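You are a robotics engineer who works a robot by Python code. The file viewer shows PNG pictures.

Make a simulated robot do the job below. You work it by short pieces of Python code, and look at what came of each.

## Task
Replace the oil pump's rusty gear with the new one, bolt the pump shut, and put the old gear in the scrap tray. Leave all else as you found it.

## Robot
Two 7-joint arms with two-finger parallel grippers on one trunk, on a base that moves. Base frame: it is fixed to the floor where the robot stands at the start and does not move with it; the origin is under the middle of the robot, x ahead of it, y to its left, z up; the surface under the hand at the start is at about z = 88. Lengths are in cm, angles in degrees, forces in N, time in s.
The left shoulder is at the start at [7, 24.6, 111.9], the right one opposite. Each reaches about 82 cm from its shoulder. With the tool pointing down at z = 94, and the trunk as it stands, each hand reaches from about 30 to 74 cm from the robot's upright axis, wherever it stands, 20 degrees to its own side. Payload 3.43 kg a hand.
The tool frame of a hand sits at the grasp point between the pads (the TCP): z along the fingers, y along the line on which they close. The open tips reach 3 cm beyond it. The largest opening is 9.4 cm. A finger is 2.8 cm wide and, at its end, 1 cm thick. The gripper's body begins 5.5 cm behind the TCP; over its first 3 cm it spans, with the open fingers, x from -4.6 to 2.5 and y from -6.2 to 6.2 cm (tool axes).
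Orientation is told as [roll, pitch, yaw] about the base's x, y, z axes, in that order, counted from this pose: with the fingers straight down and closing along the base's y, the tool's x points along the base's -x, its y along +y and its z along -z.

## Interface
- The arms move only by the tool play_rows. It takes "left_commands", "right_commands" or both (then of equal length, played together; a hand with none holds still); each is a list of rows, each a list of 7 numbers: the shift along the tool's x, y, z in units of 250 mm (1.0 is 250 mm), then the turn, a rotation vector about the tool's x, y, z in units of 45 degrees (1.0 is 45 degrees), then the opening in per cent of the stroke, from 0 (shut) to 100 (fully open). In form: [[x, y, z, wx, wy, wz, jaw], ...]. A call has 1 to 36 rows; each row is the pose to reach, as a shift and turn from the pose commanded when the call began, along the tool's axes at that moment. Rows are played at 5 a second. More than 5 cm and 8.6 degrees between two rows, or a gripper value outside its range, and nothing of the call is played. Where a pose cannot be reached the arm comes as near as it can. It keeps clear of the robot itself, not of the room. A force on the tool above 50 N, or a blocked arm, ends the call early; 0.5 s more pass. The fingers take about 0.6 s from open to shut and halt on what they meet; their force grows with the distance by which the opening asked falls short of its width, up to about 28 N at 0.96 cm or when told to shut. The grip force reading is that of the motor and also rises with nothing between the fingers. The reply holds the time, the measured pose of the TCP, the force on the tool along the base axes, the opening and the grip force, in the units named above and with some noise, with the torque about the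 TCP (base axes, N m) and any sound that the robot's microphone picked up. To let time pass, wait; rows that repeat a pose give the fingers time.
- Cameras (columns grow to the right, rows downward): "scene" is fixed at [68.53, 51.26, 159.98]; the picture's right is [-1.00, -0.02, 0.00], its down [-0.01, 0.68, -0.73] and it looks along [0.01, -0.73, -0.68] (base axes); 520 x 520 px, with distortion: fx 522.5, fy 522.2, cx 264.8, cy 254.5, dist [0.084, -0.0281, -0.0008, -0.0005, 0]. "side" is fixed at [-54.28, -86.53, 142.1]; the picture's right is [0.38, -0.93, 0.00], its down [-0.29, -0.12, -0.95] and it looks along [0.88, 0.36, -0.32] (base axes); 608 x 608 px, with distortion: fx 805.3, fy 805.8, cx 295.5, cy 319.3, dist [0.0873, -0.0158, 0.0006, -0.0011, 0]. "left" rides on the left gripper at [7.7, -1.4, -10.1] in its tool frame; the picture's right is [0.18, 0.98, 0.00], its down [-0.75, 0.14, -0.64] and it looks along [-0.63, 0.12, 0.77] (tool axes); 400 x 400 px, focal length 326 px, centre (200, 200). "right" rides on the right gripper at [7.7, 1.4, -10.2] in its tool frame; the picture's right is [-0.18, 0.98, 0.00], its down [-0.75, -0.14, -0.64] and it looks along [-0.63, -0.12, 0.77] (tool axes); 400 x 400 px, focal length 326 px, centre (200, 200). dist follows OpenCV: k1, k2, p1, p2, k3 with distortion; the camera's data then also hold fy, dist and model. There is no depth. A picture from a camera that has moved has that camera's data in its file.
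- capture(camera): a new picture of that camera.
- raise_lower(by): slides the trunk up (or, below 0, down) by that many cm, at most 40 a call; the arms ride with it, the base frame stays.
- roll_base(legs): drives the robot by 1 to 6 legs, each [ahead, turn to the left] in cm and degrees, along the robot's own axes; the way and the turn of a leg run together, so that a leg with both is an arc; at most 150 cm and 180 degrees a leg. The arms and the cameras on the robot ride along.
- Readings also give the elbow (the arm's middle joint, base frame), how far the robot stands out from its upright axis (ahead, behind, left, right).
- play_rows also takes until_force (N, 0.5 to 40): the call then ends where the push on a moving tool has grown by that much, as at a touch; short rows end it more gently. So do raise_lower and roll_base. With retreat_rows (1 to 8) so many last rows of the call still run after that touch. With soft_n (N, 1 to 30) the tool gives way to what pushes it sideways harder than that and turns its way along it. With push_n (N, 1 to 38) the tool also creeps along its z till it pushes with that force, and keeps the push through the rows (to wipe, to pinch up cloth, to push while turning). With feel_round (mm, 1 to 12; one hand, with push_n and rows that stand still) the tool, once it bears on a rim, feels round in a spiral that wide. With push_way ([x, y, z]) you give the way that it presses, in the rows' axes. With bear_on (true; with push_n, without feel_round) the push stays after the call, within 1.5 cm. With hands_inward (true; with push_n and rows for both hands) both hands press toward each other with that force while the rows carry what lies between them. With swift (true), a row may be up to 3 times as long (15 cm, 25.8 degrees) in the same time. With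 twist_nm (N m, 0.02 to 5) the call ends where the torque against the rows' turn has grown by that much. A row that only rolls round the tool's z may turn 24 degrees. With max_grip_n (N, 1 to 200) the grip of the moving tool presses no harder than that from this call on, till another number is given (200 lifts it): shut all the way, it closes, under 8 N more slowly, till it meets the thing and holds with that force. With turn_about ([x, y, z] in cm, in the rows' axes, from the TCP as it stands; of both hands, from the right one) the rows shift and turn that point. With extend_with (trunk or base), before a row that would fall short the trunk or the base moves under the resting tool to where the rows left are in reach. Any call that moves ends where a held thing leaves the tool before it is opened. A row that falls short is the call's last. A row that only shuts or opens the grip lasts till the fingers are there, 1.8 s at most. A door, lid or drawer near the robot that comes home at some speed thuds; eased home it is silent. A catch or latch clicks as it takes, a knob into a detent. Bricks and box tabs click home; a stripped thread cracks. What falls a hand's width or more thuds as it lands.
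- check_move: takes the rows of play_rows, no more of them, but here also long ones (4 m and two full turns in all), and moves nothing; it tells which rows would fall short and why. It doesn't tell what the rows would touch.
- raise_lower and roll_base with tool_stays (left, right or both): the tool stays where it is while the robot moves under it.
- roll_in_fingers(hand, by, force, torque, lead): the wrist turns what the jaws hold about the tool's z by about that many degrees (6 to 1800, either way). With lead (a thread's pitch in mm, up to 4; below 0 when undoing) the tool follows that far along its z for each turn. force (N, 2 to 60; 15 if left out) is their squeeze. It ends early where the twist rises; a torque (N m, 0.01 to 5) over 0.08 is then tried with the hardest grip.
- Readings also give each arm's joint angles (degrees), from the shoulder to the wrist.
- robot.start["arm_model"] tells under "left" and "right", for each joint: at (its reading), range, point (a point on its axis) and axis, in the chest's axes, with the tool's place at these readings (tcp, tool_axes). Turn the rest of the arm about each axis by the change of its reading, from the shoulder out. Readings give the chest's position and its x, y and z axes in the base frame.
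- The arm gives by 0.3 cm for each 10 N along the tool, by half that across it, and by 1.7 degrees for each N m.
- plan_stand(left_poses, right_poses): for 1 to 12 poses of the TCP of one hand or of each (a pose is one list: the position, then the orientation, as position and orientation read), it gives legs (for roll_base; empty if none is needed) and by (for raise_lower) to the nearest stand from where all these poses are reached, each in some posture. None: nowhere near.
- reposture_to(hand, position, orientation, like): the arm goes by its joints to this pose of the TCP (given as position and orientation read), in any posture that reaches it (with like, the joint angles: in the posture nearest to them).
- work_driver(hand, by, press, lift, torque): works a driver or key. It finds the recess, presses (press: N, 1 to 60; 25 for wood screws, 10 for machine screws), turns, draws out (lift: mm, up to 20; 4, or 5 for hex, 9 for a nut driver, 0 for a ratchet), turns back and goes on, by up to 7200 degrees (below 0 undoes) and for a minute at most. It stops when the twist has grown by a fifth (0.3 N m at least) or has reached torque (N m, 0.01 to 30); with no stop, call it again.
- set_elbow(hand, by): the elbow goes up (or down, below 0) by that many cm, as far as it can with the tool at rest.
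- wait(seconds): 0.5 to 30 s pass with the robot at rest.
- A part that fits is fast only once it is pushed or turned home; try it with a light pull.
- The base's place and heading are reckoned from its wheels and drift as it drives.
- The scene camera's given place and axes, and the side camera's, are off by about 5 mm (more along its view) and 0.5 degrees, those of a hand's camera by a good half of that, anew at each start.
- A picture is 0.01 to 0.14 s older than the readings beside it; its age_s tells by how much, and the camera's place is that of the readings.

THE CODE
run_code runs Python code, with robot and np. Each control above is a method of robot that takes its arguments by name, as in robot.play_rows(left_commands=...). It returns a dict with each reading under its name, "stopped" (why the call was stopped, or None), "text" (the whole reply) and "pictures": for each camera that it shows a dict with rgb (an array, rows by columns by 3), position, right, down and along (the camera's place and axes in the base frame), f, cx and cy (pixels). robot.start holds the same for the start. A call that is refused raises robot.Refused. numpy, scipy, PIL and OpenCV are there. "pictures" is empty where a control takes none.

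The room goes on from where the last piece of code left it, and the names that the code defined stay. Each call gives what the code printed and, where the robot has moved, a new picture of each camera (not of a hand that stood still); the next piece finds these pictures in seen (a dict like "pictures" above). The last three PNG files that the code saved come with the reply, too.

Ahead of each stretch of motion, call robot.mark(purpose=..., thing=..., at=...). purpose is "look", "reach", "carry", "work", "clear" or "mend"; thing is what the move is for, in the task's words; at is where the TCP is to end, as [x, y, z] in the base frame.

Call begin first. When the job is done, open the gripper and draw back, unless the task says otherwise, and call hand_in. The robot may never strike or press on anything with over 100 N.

Request:
begin()

```text
The code runs in /workdir/runs/start0.
time: 0.0
left_position: [48.81, -1.61, 112.6]
left_orientation: [0.0, 0.0, 0.0]
left_ft_force: [0.6, 0.9, -0.2]
left_wrist_torque: [0.0, 0.0, 0.01]
left_opening: 9.42
left_grip_force: 0.1
left_joint angles: [151.8, -8.0, 36.9, 75.1, 16.8, -92.8, 66.4]
left_elbow: [22.53, 18.71, 135.74]
right_position: [40.33, -44.46, 113.2]
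right_orientation: [0.0, 0.0, -0.1]
right_ft_force: [0.1, 0.6, -0.1]
right_wrist_torque: [0.02, 0.0, 0.01]
right_opening: 9.41
right_grip_force: 0.1
right_joint angles: [169.6, -4.2, -36.7, 102.7, 34.6, -84.9, -14.4]
right_elbow: [14.78, -24.55, 140.03]
trunk travel left (down, up): [-69.9, 14.1]
robot x, y, heading: [0.09, 0.01, -0.2]
stands out: [54.6, 27.2, 30.9, 50.7]
chest position: [0.12, -0.02, 111.87]
chest axes: [[1.0, 0.0, -0.0001], [0.0, 1.0, 0.0001], [0.0001, -0.0001, 1.0]]
at 0 s; pictures: scene, right, left, side
```

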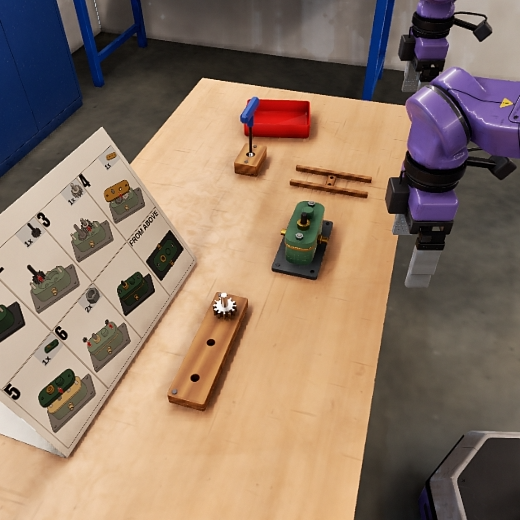

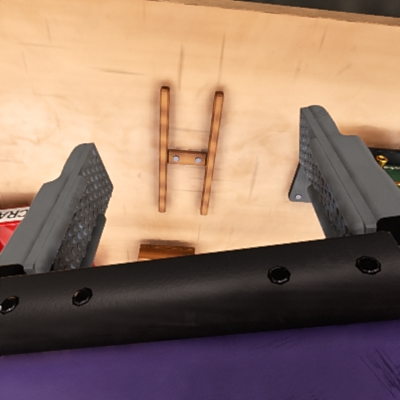

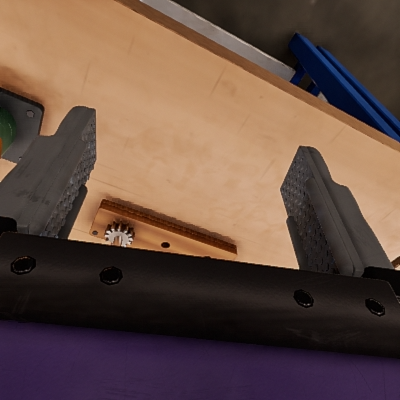

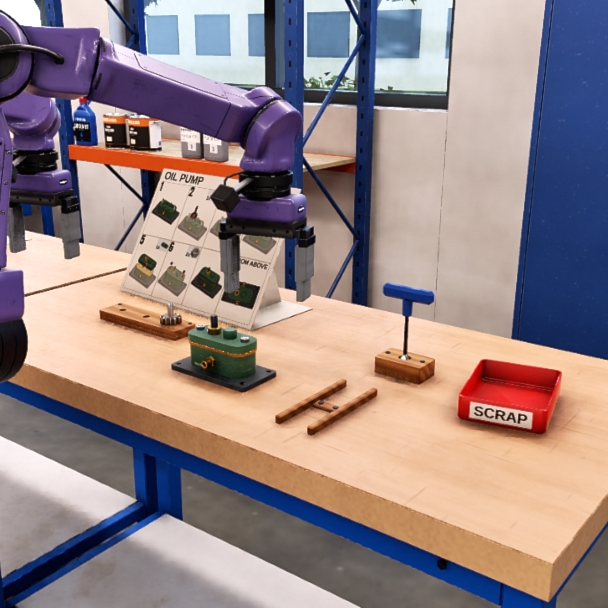

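```python
from PIL import Image
import cv2, json
print(robot.start.keys())
P=robot.start['pictures']
for k,v in P.items():
    print(k,{a:(b if a!='rgb' else b.shape) for a,b in v.items()})
def crop(p,box,s,name):
    im=Image.fromarray(p['rgb'] if isinstance(p,dict) else p).crop(box)
    im=im.resize((int(im.width*s),int(im.height*s)),Image.LANCZOS); im.save(name)
crop(P['scene'],(0,120,210,470),4,'a.png')
crop(P['scene'],(150,80,400,420),4,'b.png')
crop(P['side'],(90,160,330,400),5,'c.png')
print(robot.start['arm_model'])
```

```text
dict_keys(['stopped', 'text', 'time', 'left_position', 'left_orientation', 'left_ft_force', 'left_wrist_torque', 'left_opening', 'left_grip_force', 'left_joint angles', 'left_elbow', 'right_position', 'right_orientation', 'right_ft_force', 'right_wrist_torque', 'right_opening', 'right_grip_force', 'right_joint angles', 'right_elbow', 'trunk travel left (down, up)', 'robot x, y, heading', 'stands out', 'chest position', 'chest axes', 'pictures', 'arm_model'])
scene {'position': array([ 68.53,  51.26, 159.98]), 'right': array([-0.9998, -0.0176,  0.    ]), 'down': array([-0.0119,  0.6781, -0.7348]), 'along': array([ 0.0129, -0.7347, -0.6783]), 'f': 522.5, 'cx': 264.8, 'cy': 254.5, 'fy': 522.2, 'dist': array([ 0.084 , -0.0281, -0.0008, -0.0005,  0.    ]), 'model': 'radial', 'age_s': 0.047, 'rgb': (520, 520, 3)}
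right {'position': array([ 32.61, -43.01, 123.31]), 'right': array([0.1822, 0.9833, 0.0014]), 'down': array([ 0.7535, -0.1406,  0.6422]), 'along': array([ 0.6317, -0.116 , -0.7666]), 'f': 326.1, 'cx': 200.0, 'cy': 200.0, 'age_s': 0.031, 'rgb': (400, 400, 3)}
left {'position': array([ 41.22,  -3.1 , 122.57]), 'right': array([-0.1841,  0.9829,  0.    ]), 'down': array([0.754 , 0.1412, 0.6416]), 'along': array([ 0.6307,  0.1181, -0.767 ]), 'f': 326.1, 'cx': 200.0, 'cy': 200.0, 'age_s': 0.033, 'rgb': (400, 400, 3)}
side {'position': array([-54.28, -86.53, 142.1 ]), 'right': array([ 0.3787, -0.9255,  0.    ]), 'down': array([-0.295 , -0.1207, -0.9479]), 'along': array([ 0.8773,  0.3589, -0.3187]), 'f': 805.3, 'cx': 295.5, 'cy': 319.3, 'fy': 805.8, 'dist': array([ 0.0873, -0.0158,  0.0006, -0.0011,  0.    ]), 'model': 'radial', 'age_s': 0.036, 'rgb': (608, 608, 3)}
{'left': {'at': [151.82, -8.04, 36.87, 75.14, 16.82, -92.84, 66.37], 'range': [[-66.0, 170.0], [-23.0, 147.0], [-147.0, 147.0], [2.0, 144.0], [-164.0, 164.0], [-164.0, 164.0], [-172.0, 172.0]], 'point': [[6.99, 17.72, 0.01], [6.99, 24.64, 0.0], [11.05, 23.43, 7.59], [22.5, 18.84, 23.94], [31.5, 12.36, 24.51], [48.86, -1.52, 19.67], [48.86, -1.52, 14.17]], 'axis': [[0.0, -1.0, 0.0001], [-0.8815, 0.0001, 0.4721], [-0.4675, 0.1397, -0.8729], [0.5818, 0.7921, -0.1847], [-0.7632, 0.6101, 0.2127], [-0.7935, -0.347, 0.5], [-0.0003, 0.0001, 1.0]], 'slides': [False, False, False, False, False, False, False], 'tcp': [48.86, -1.52, 0.67], 'tool_axes': [[-1.0, 0.0, -0.0003], [0.0, 1.0, -0.0001], [0.0003, -0.0001, -1.0]]}, 'right': {'at': [169.6, -4.16, -36.7, 102.73, 34.63, -84.94, -14.45], 'range': [[-66.0, 170.0], [-23.0, 147.0], [-147.0, 147.0], [2.0, 144.0], [-164.0, 164.0], [-164.0, 164.0], [-172.0, 172.0]], 'point': [[6.99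, -17.69, 0.01], [6.99, -24.61, 0.01], [8.55, -23.98, 8.53], [14.56, -24.27, 28.11], [23.49, -30.85, 27.51], [40.26, -44.43, 20.33], [40.26, -44.44, 14.83]], 'axis': [[0.0, -1.0, 0.0001], [0.9836, 0.0, -0.1804], [0.1799, 0.0727, 0.981], [0.5773, 0.7997, -0.1651], [0.7373, -0.5974, -0.3156], [-0.2153, -0.8388, -0.5], [0.0008, -0.0004, -1.0]], 'slides': [False, False, False, False, False, False, False], 'tcp': [40.27, -44.44, 1.33], 'tool_axes': [[-1.0, -0.0005, -0.0008], [-0.0004, 1.0, -0.0004], [0.0008, -0.0004, -1.0]]}}
at 0 s; pictures: a.png, b.png, c.png
```

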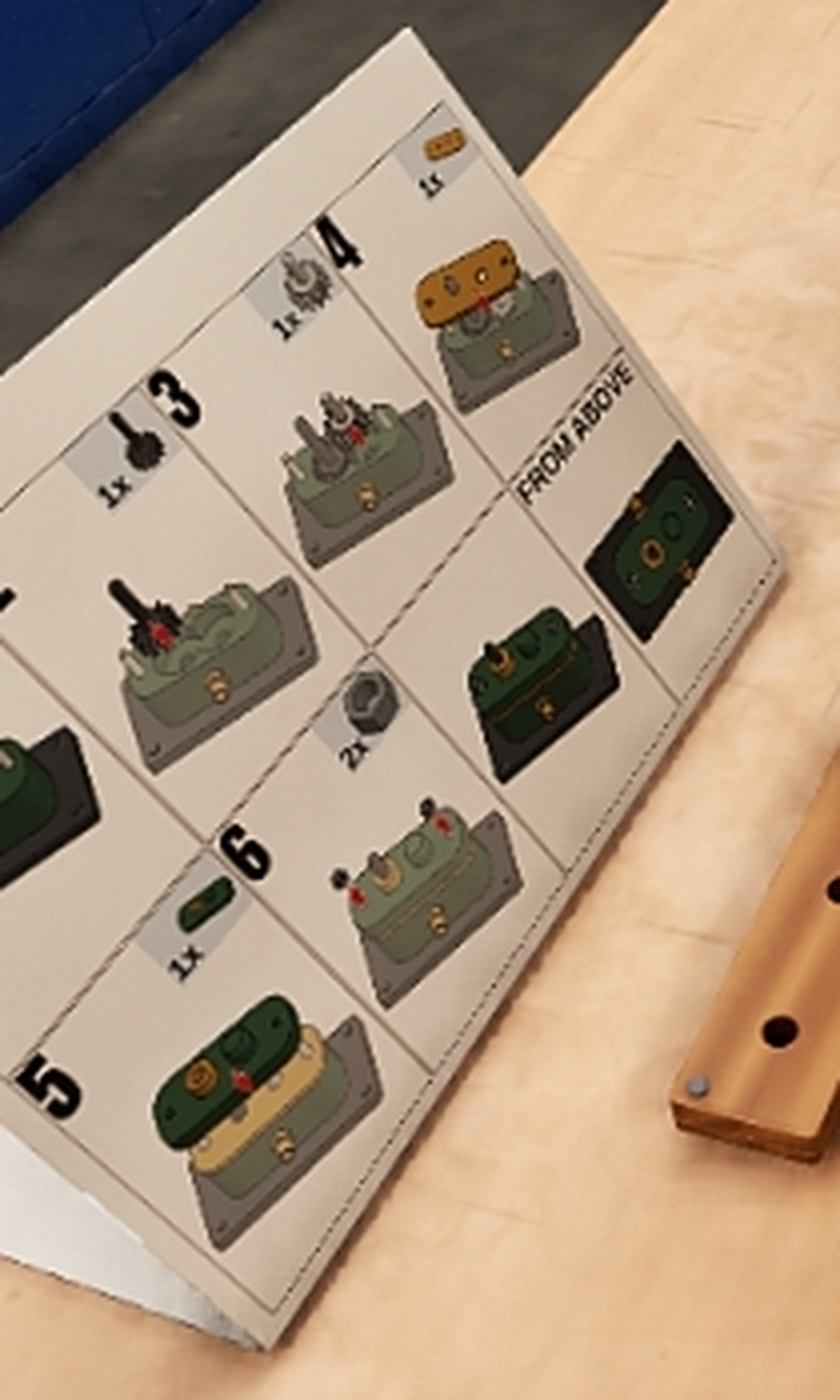

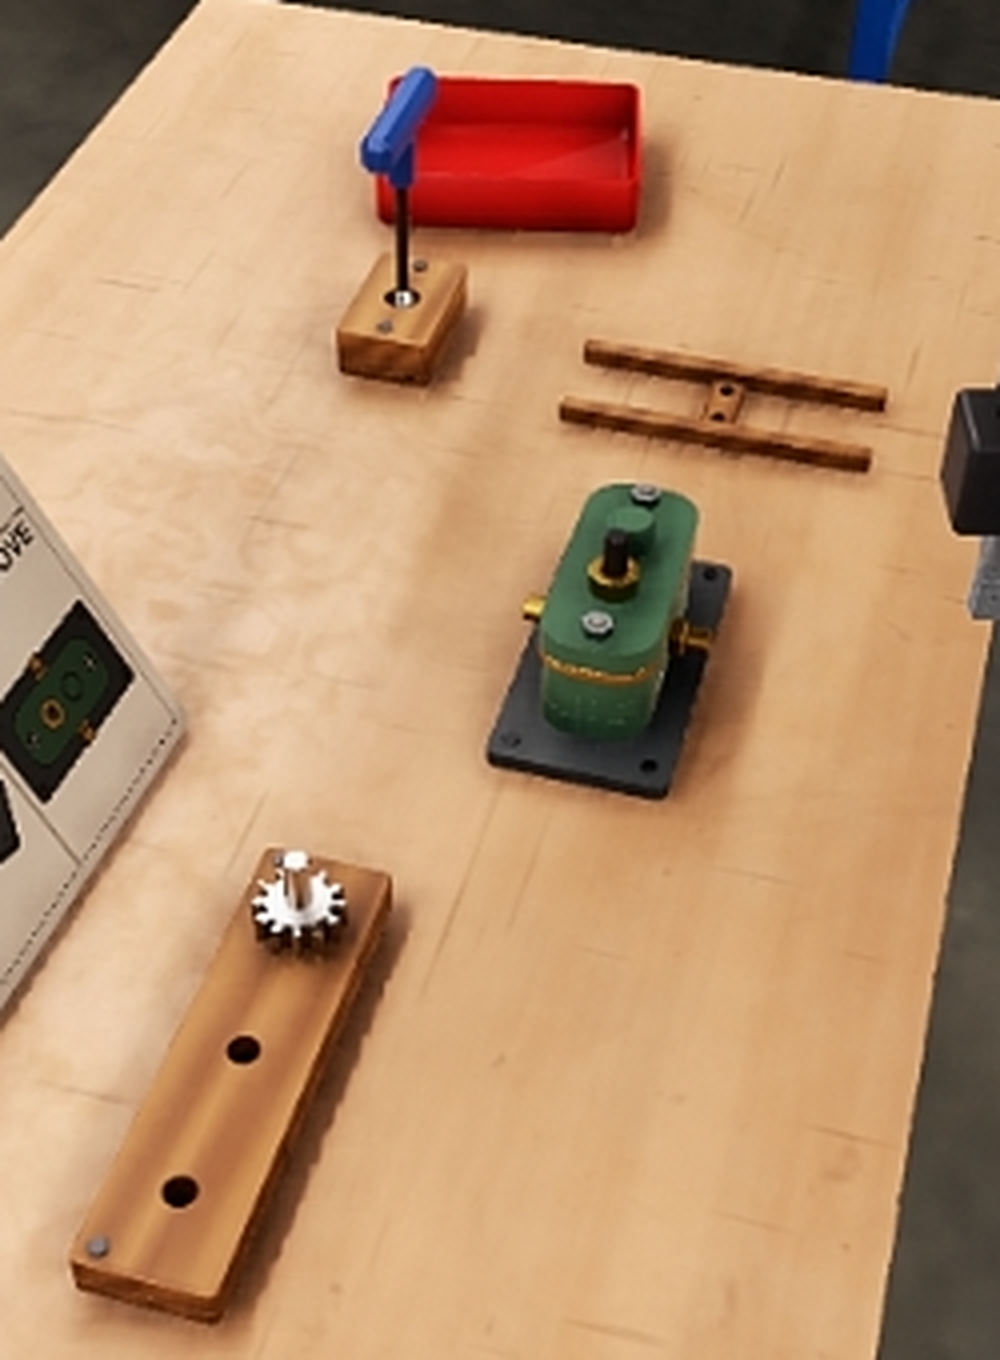

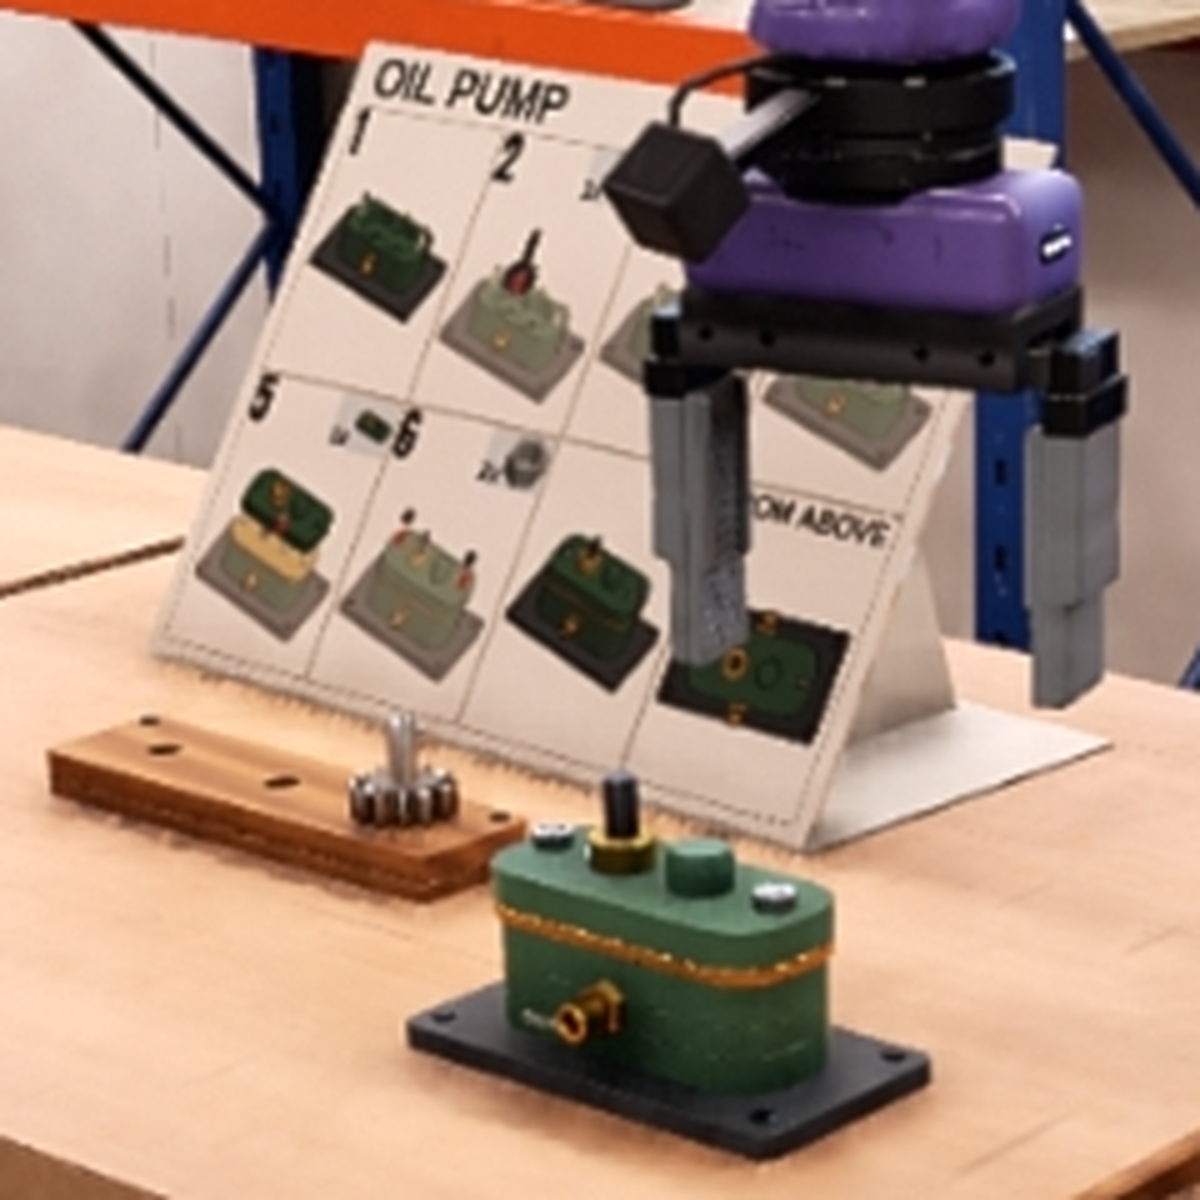

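```python
from scipy.spatial.transform import Rotation as Rot
def cap(cam,n=1):
    ims=[]
    for i in range(n):
        r=robot.capture(camera=cam); p=r['pictures'][cam]; ims.append(p['rgb'].astype(float))
    p=dict(p); p['rgb']=np.clip(np.mean(ims,0)+.5,0,255).astype(np.uint8); p['r']={k:v for k,v in r.items() if k!='pictures'}
    return p
def K(p): return np.array([[p['f'],0,p['cx']],[0,p.get('fy',p['f']),p['cy']],[0,0,1.]])
def Rc(p):
    M=np.array([p['right'],p['down'],p['along']],float); u,s,vt=np.linalg.svd(M); return u@vt
def ray(p,u,v):
    d=np.array(p.get('dist',np.zeros(5)),float)
    x=cv2.undistortPoints(np.array([[[u,v]]],float),K(p),d)[0,0]
    w=Rc(p).T@np.array([x[0],x[1],1]); return np.array(p['position'],float),w/np.linalg.norm(w)
def proj(p,X):
    X=np.atleast_2d(np.array(X,float)); c=(X-p['position'])@Rc(p).T
    return cv2.projectPoints(c,np.zeros(3),np.zeros(3),K(p),np.array(p.get('dist',np.zeros(5)),float))[0][:,0]
def onz(p,u,v,z):
    o,d=ray(p,u,v); return o+d*(z-o[2])/d[2]
def tri(*obs):
    A=np.zeros((3,3));b=np.zeros(3);rs=[]
    for p,u,v in obs:
        o,d=ray(p,u,v);M=np.eye(3)-np.outer(d,d);A+=M;b+=M@o;rs.append((o,M))
    X=np.linalg.solve(A,b); return X,[float(np.linalg.norm(M@(X-o))) for o,M in rs]
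from PIL import ImageDraw
def zoom(p,box,s,name,step=10,marks=None,gam=1):
    a=p['rgb'] if isinstance(p,dict) else p
    if gam!=1: a=(255*(a/255.)**gam).astype(np.uint8)
    im=Image.fromarray(a).crop(box); im=im.resize((int(im.width*s),int(im.height*s)),Image.BICUBIC)
    d=ImageDraw.Draw(im)
    for u in range((box[0]//step+1)*step,box[2],step):
        x=(u+.5-box[0])*s; d.line([x,0,x,8],fill=(0,255,255)); d.text((x+2,8),str(u),fill=(0,255,255))
    for v in range((box[1]//step+1)*step,box[3],step):
        y=(v+.5-box[1])*s; d.line([0,y,8,y],fill=(0,255,255)); d.text((10,y-5),str(v),fill=(0,255,255))
    if marks is not None:
        for u,v in marks:
            x=(u+.5-box[0])*s;y=(v+.5-box[1])*s; d.ellipse([x-1.5,y-1.5,x+1.5,y+1.5],fill=(255,0,255))
    im.save(name); return im
np.set_printoptions(precision=2,suppress=True)
S0=cap('scene',8); D0=cap('side',8); R0=cap('right',4); L0=cap('left',4)
print(S0['r']['text'])
zoom(S0,(260,190,350,290),12,'a.png')
zoom(D0,(160,300,290,400),9,'b.png')
zoom(D0,(260,270,460,450),6,'c.png')
```

```text
taken
at 0 s; pictures: a.png, b.png, c.png
```

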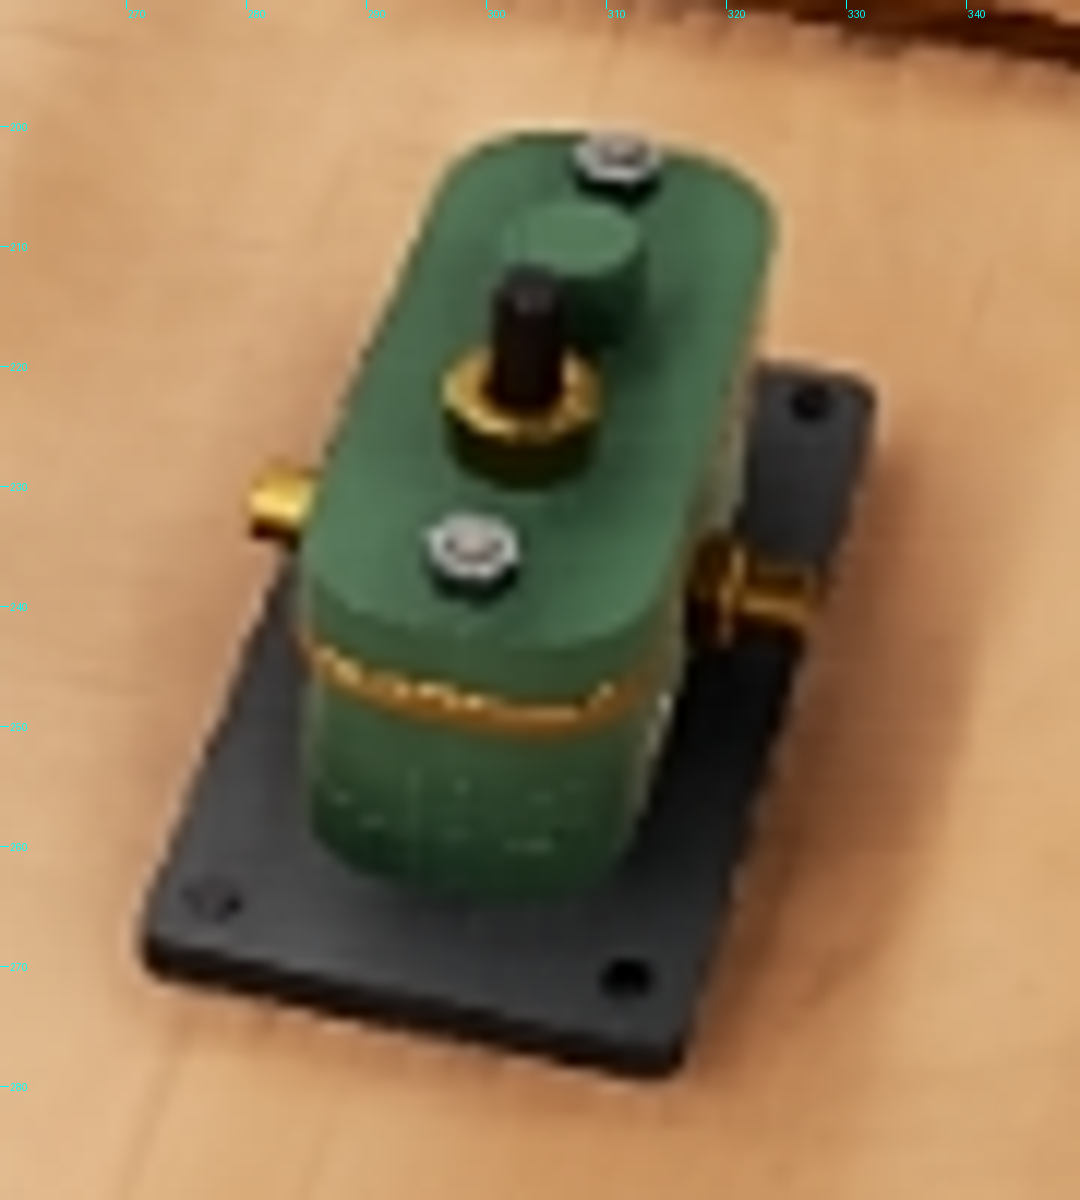

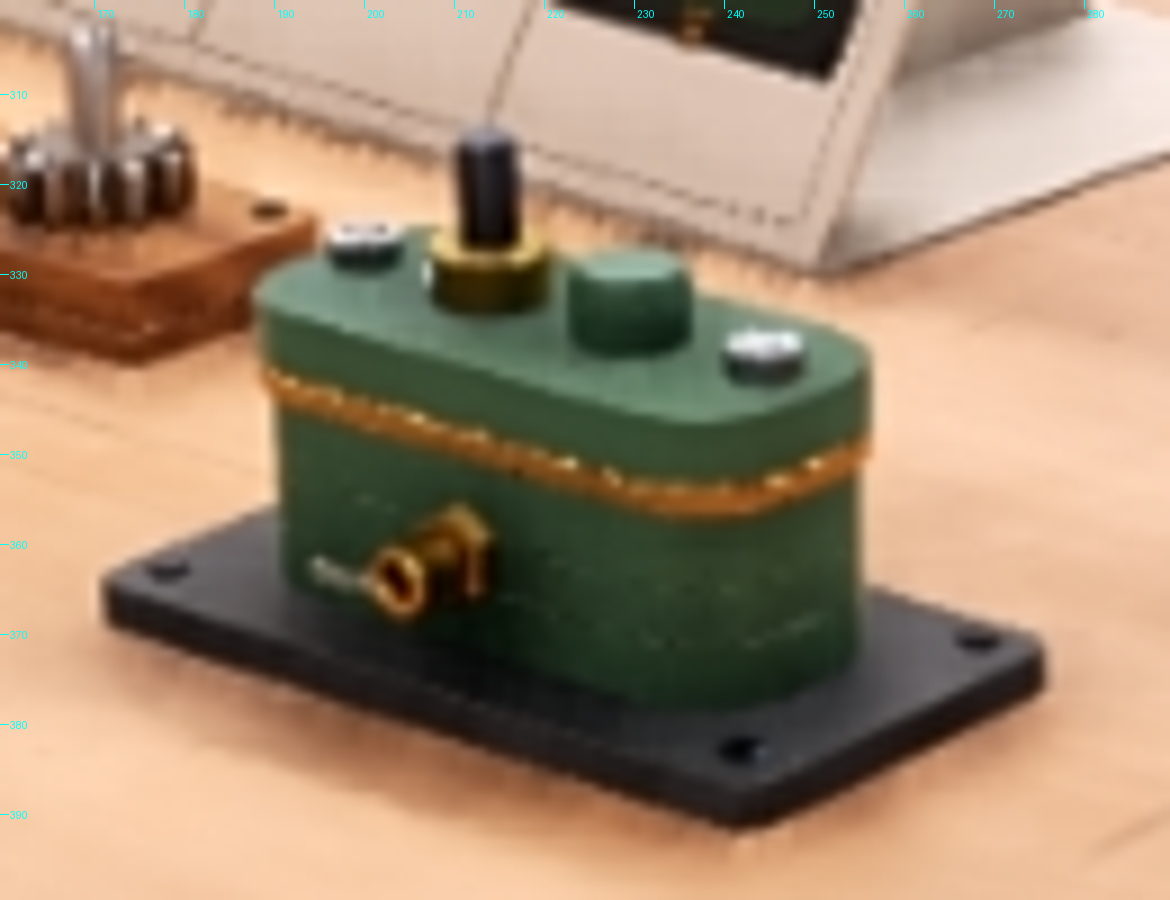

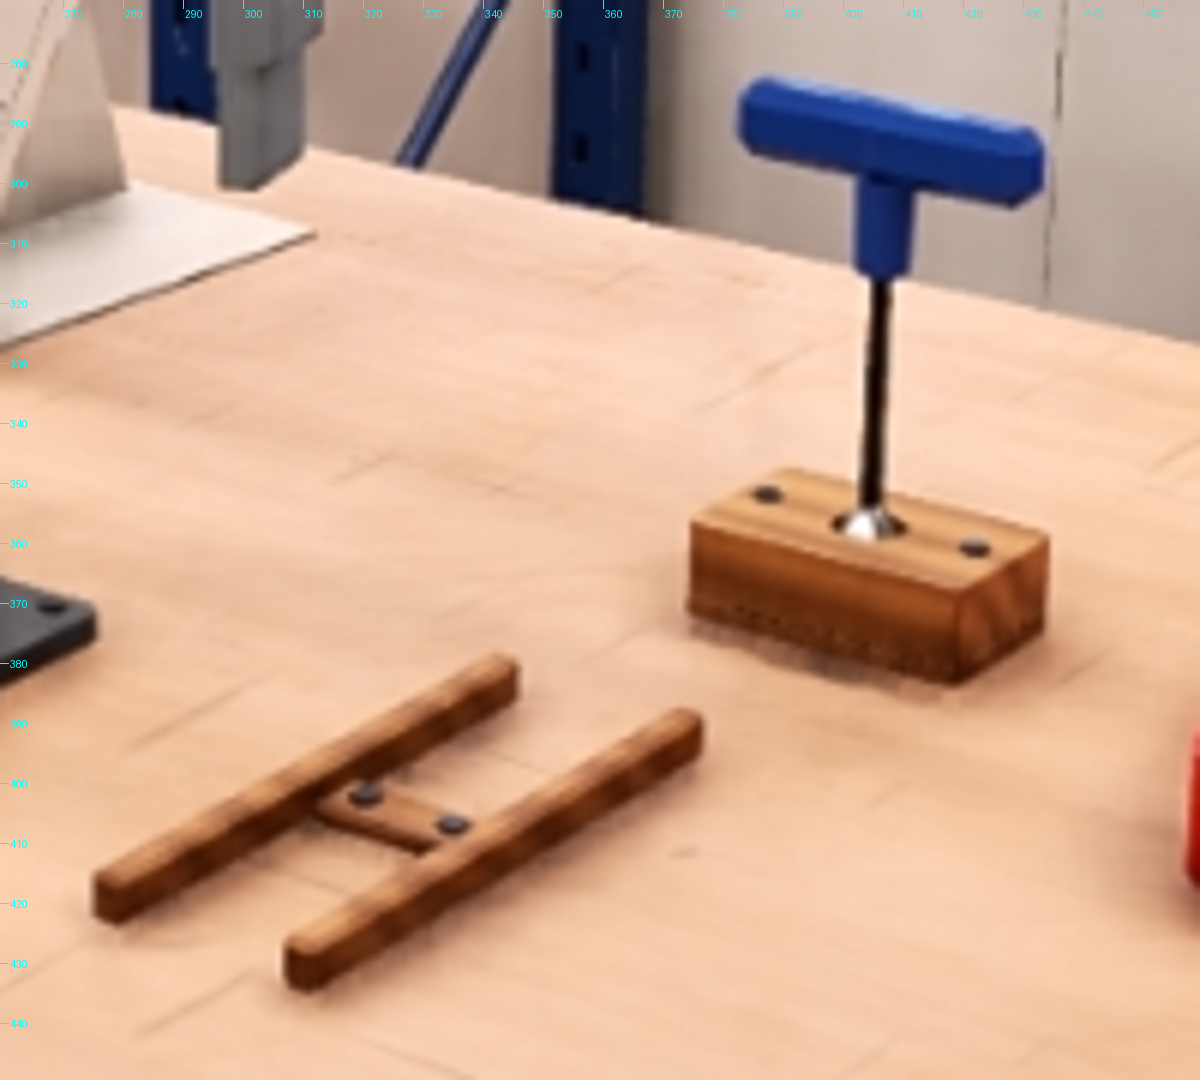

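```python
zoom(S0,(225,88,385,205),7,'a.png')
zoom(R0,(130,70,330,270),6,'b.png')
zoom(S0,(160,280,260,420),8,'c.png')
```

```text
at 0 s; pictures: a.png, b.png, c.png
```

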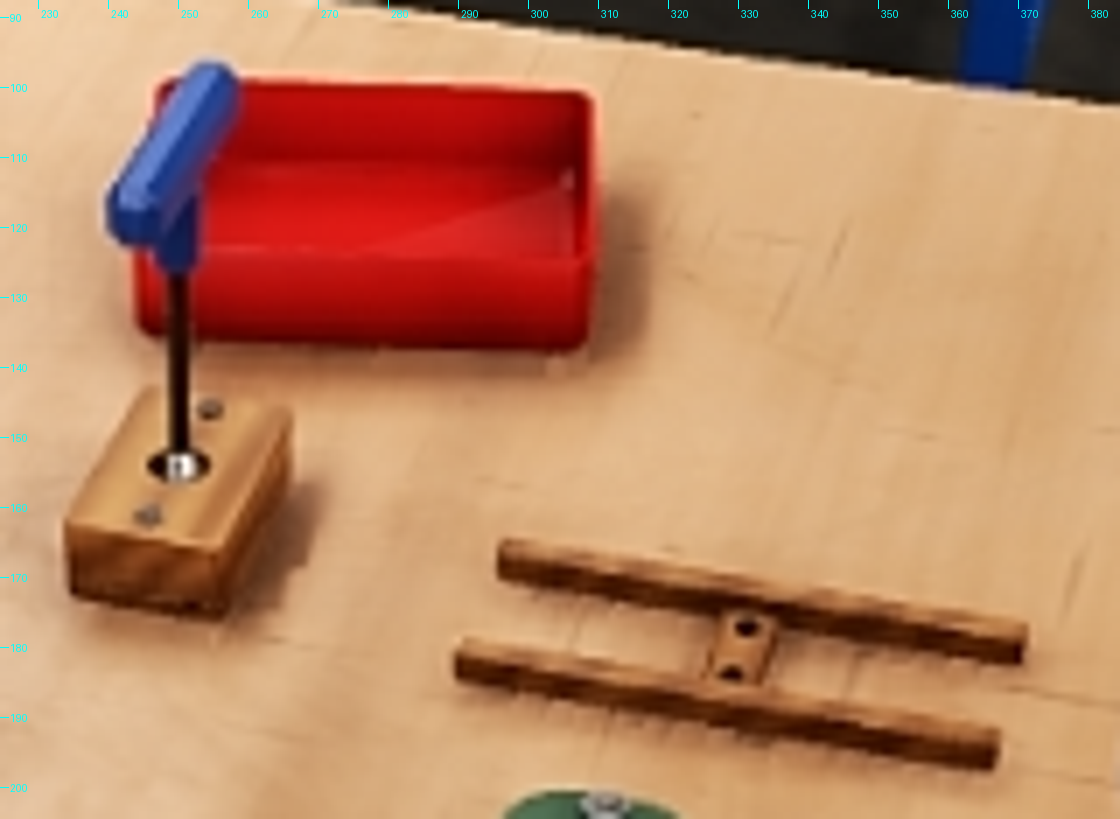

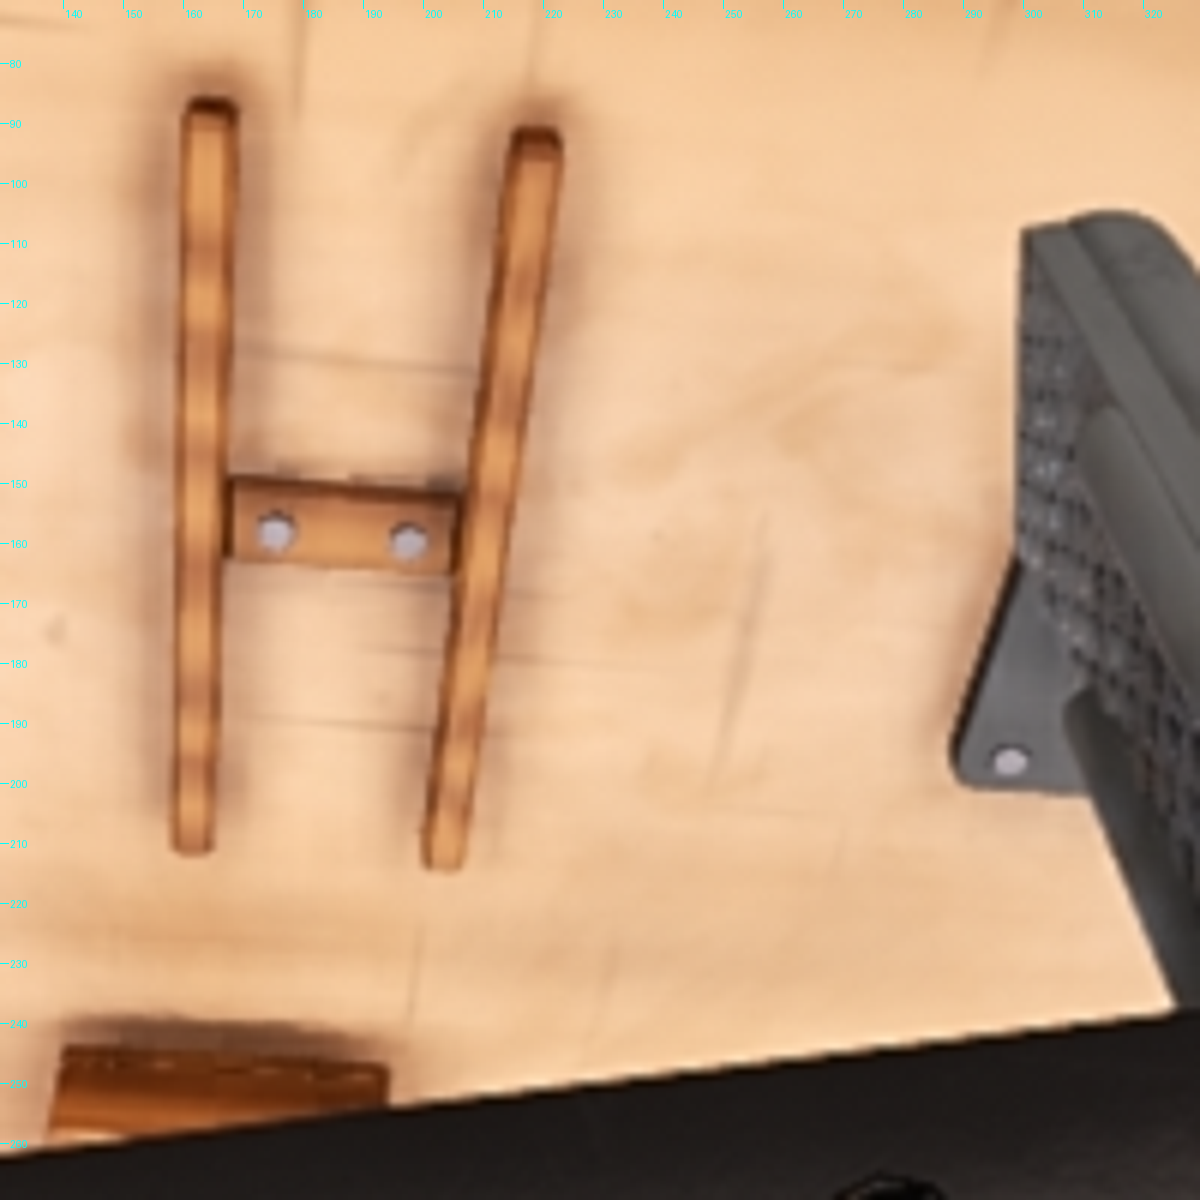

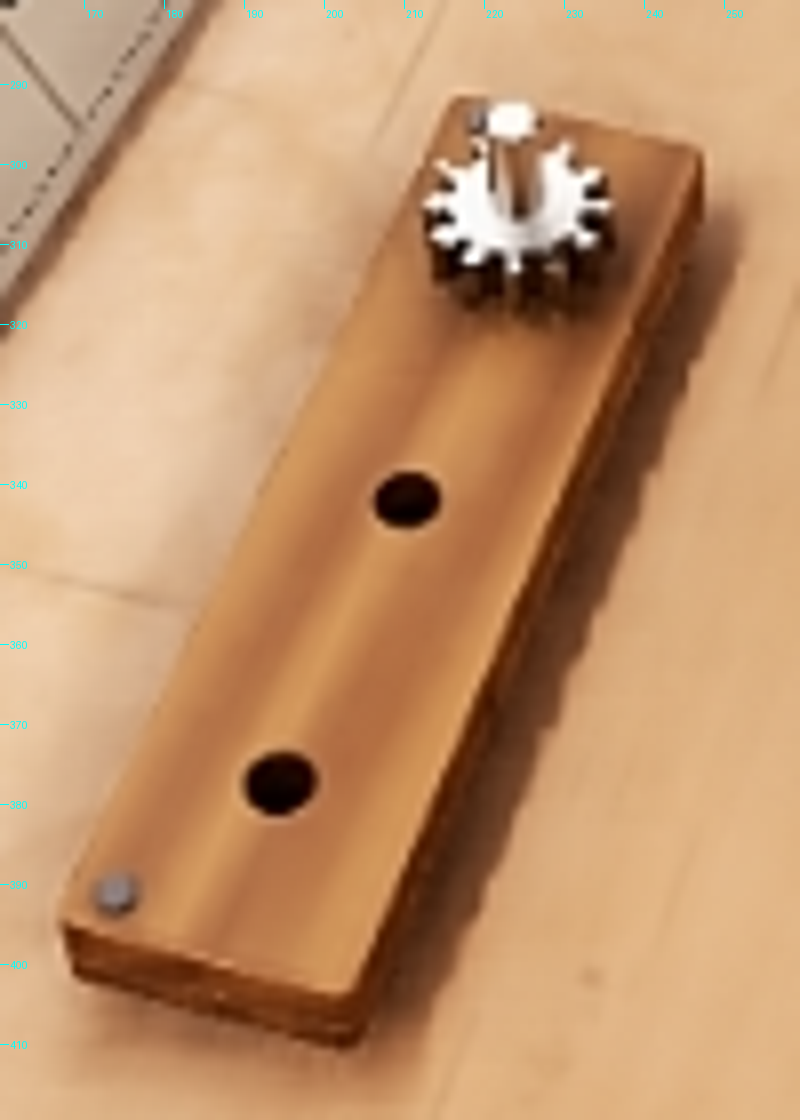

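```python
zoom(L0,(0,80,260,280),4.5,'a.png',gam=0.7)
zoom(D0,(90,290,210,350),9,'b.png')
zoom(D0,(445,345,575,445),8,'c.png')
```

```text
at 0 s; pictures: a.png, b.png, c.png
```

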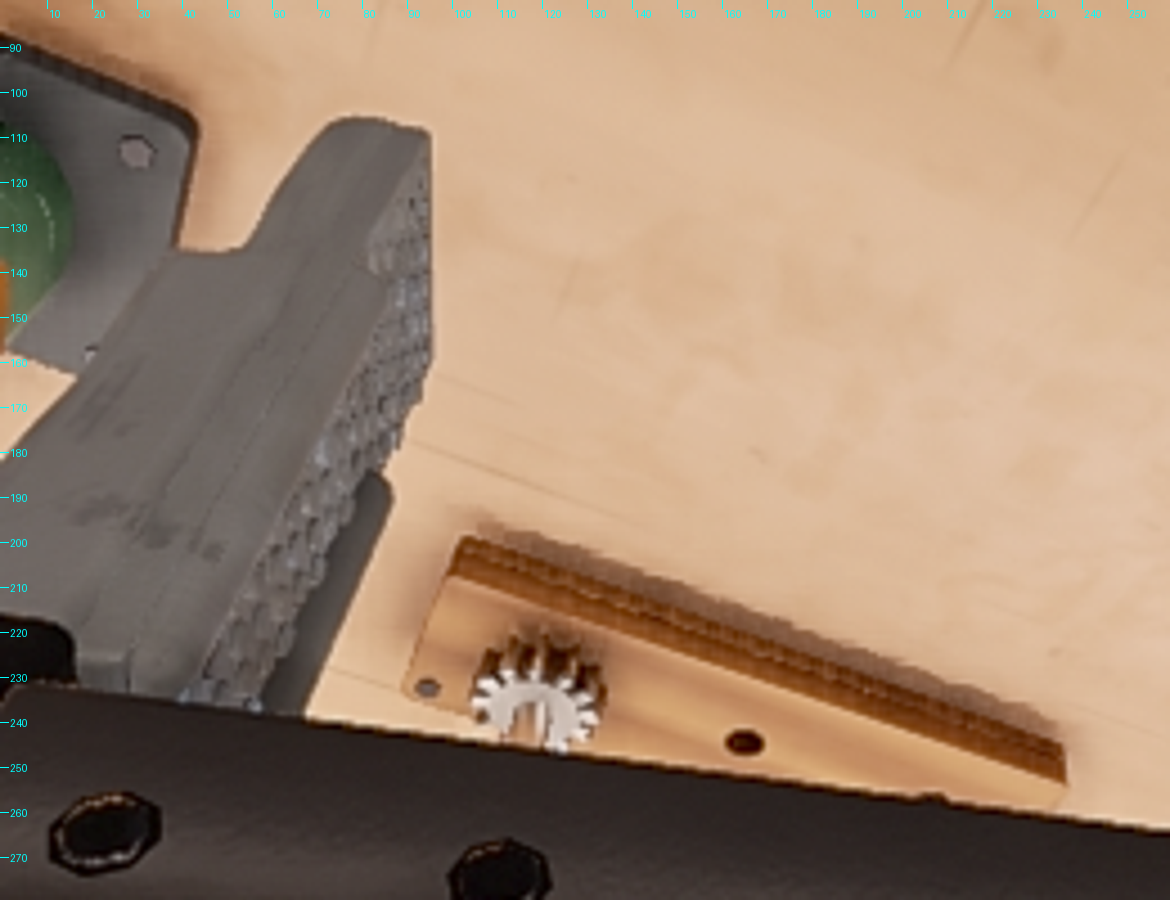

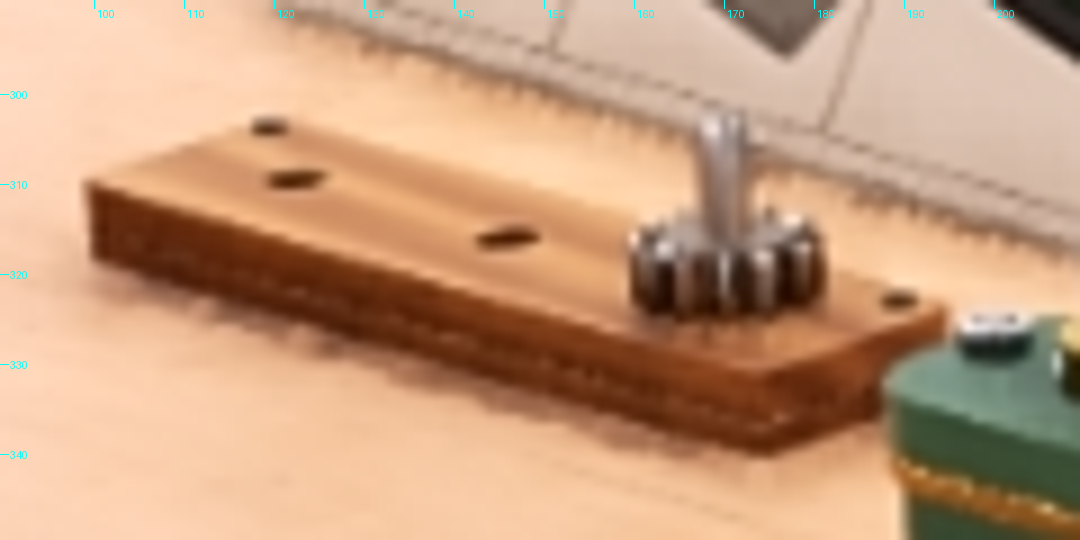

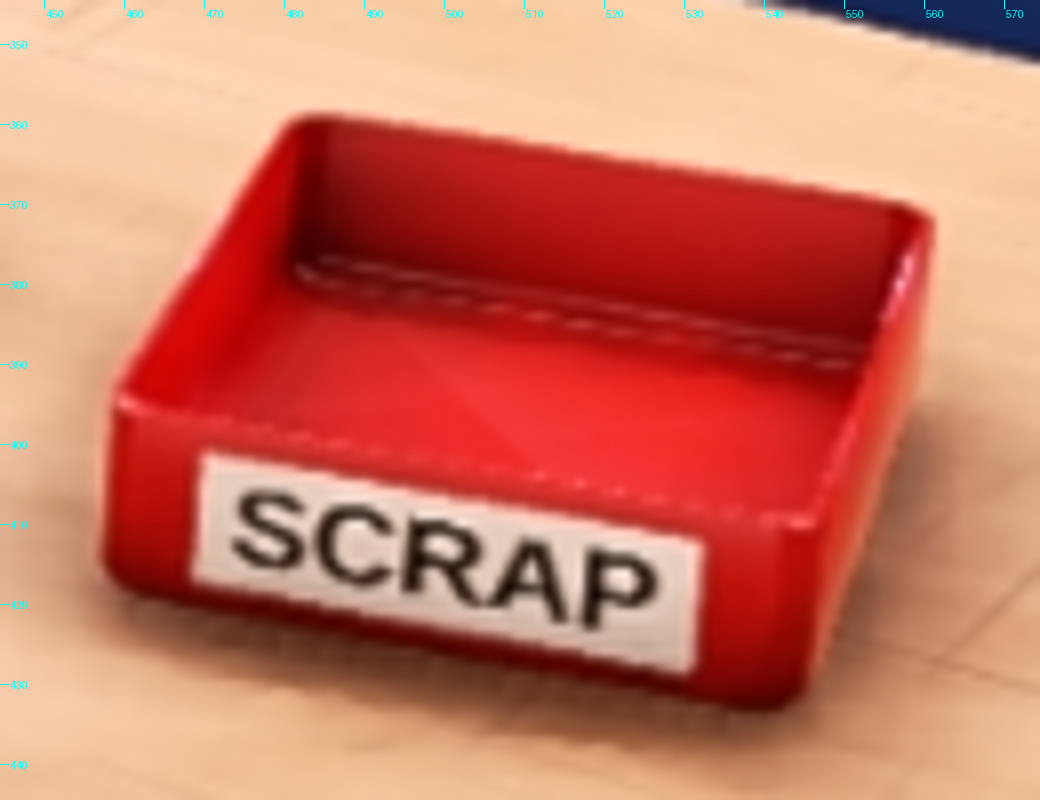

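```python
def px(box,s): return lambda x,y:(box[0]+x/s-.5,box[1]+y/s-.5)
sa=px((260,190),12); da=px((160,300),9); dc=px((260,270),6); sb=px((225,88),7); ra=px((130,70),6); sc=px((160,280),8); la=px((0,80),4.5); dd=px((90,290),9); de=px((445,345),8)
CAM={'S':S0,'D':D0,'R0':R0,'L0':L0}
OBS={
'nutA':{'S':sa(471,545),'D':da(364,236)},
'nutB':{'S':sa(617,156),'D':da(764,346)},
'shaft':{'S':sa(531,290),'D':da(487,138)},
'boss':{'S':sa(573,238),'D':da(629,267)},
'p_nearA':{'S':sa(626,975),'D':da(167,570),'L0':la(136,151)},
'p_nearB':{'S':sa(808,402),'D':da(740,748)},
'p_farB':{'D':da(978,638),'R0':ra(1010,762)},
'rack1':{'S':sb(732,672),'D':dc(366,793),'R0':ra(408,541)},
'rack2':{'S':sb(746,627),'D':dc(453,823),'R0':ra(276,532)},
'blk1':{'S':sb(148,515),'D':dc(767,494)},
'blk2':{'S':sb(210,409),'D':dc(974,548)},
'blkhole':{'S':sb(179,465),'D':dc(869,524)},
'hole1':{'S':sc(408,499),'D':dd(507,237),'L0':la(745,742)},
'hole2':{'S':sc(281,783),'D':dd(297,180)},
'bs1':{'S':sc(117,891),'D':dd(268,126)},
'bs2':{'S':sc(484,119),'D':dd(899,299),'L0':la(428,688)},
'geartop':{'S':sc(511,120),'D':dd(723,118)},
'htop':{'S':sb(172,128),'D':dc(893,103)},
'r1near':{'S':sb(999,735),'D':dc(106,882),'R0':ra(536,158)},
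'r2near':{'S':sb(1026,629),'D':dc(298,949),'R0':ra(211,124)},
'r1far':{'S':sb(456,644),'D':dc(508,657),'R0':ra(442,870)},
'r2far':{'S':sb(499,543),'D':dc(692,711),'R0':ra(192,855)},
}
for k,o in OBS.items():
    X,e=tri(*[(CAM[c],*uv) for c,uv in o.items()]); print(k,X,np.array(e))
```

```text
nutA [ 63.01 -21.33  96.83] [1. 1.]
nutB [ 60.36 -31.16  96.84] [1.01 1.01]
shaft [ 62.19 -24.44  99.43] [0.91 0.91]
boss [ 61.26 -27.92  97.66] [1. 1.]
p_nearA [ 59.98 -18.38  90.26] [1.41 0.83 0.62]
p_nearB [ 56.52 -32.5   90.51] [1.11 1.11]
p_farB [ 60.79 -35.01  90.79] [0.51 0.51]
rack1 [ 54.55 -47.15  90.05] [1.45 0.95 0.71]
rack2 [ 53.9  -49.78  89.98] [1.48 0.95 0.7 ]
blk1 [ 74.3  -52.01  92.66] [1.14 1.14]
blk2 [ 72.46 -58.59  92.67] [1.17 1.17]
blkhole [ 73.41 -55.29  92.54] [1.14 1.14]
hole1 [77.31 -1.25 91.01] [1.22 0.95 0.83]
hole2 [79.46  5.87 91.42] [0.92 0.92]
bs1 [82.16  8.42 91.64] [0.95 0.95]
bs2 [ 76.59 -11.41  91.2 ] [1.32 0.8  0.85]
geartop [75.96 -7.5  95.57] [0.89 0.89]
htop [ 73.53 -55.2  104.93] [0.91 0.91]
r1near [ 46.55 -43.36  90.51] [1.29 1.1  0.38]
r2near [ 44.98 -48.94  90.55] [1.4  1.04 0.41]
r1far [ 63.54 -47.98  90.39] [1.5  0.91 0.89]
r2far [ 61.99 -53.67  90.45] [1.59 0.89 0.89]
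at 0 s; pictures: none, as the robot has not moved
```

```python
for uv in [(405,108),(390,235),(372,400),(355,519)]: print('edge',onz(S0,*uv,88))
for uv in [(0,357),(552,565)]: print('edge side',onz(D0,*uv,90))
for z in (20,30,40): print('base',z,onz(S0,465,433,z),onz(S0,423,485,z))
print('leg',onz(D0,170,607,0))
A=[]
for i in range(12):
    r=robot.capture(camera='right'); p=r['pictures']['right']; A.append(np.r_[p['position'],p['right'],p['along']])
print(r.keys()); print(np.array(A).std(0)*100)
zoom(S0,(370,0,520,300),4,'a.png')
zoom(D0,(0,150,330,320),3.6,'b.png')
zoom(D0,(0,300,608,608),2,'c.png',step=50)
```

```text
edge [ 30.77 -89.37  88.  ]
edge [ 43.64 -33.22  88.  ]
edge [52.7   6.26 88.  ]
edge [57.33 23.61 88.  ]
edge side [50.14 12.47 90.  ]
edge side [ 24.11 -83.75  90.  ]
base 20 [ 12.95 -26.47  20.  ] [ 27.91 -11.44  20.  ]
base 30 [ 16.92 -20.91  30.  ] [30.81 -6.96 30.  ]
base 40 [ 20.89 -15.36  40.  ] [33.71 -2.48 40.  ]
leg [101.45  13.33   0.  ]
dict_keys(['stopped', 'text', 'taken', 'pictures'])
[0. 0. 0. 0. 0. 0. 0. 0. 0.]
at 0 s; pictures: a.png, b.png, c.png
```

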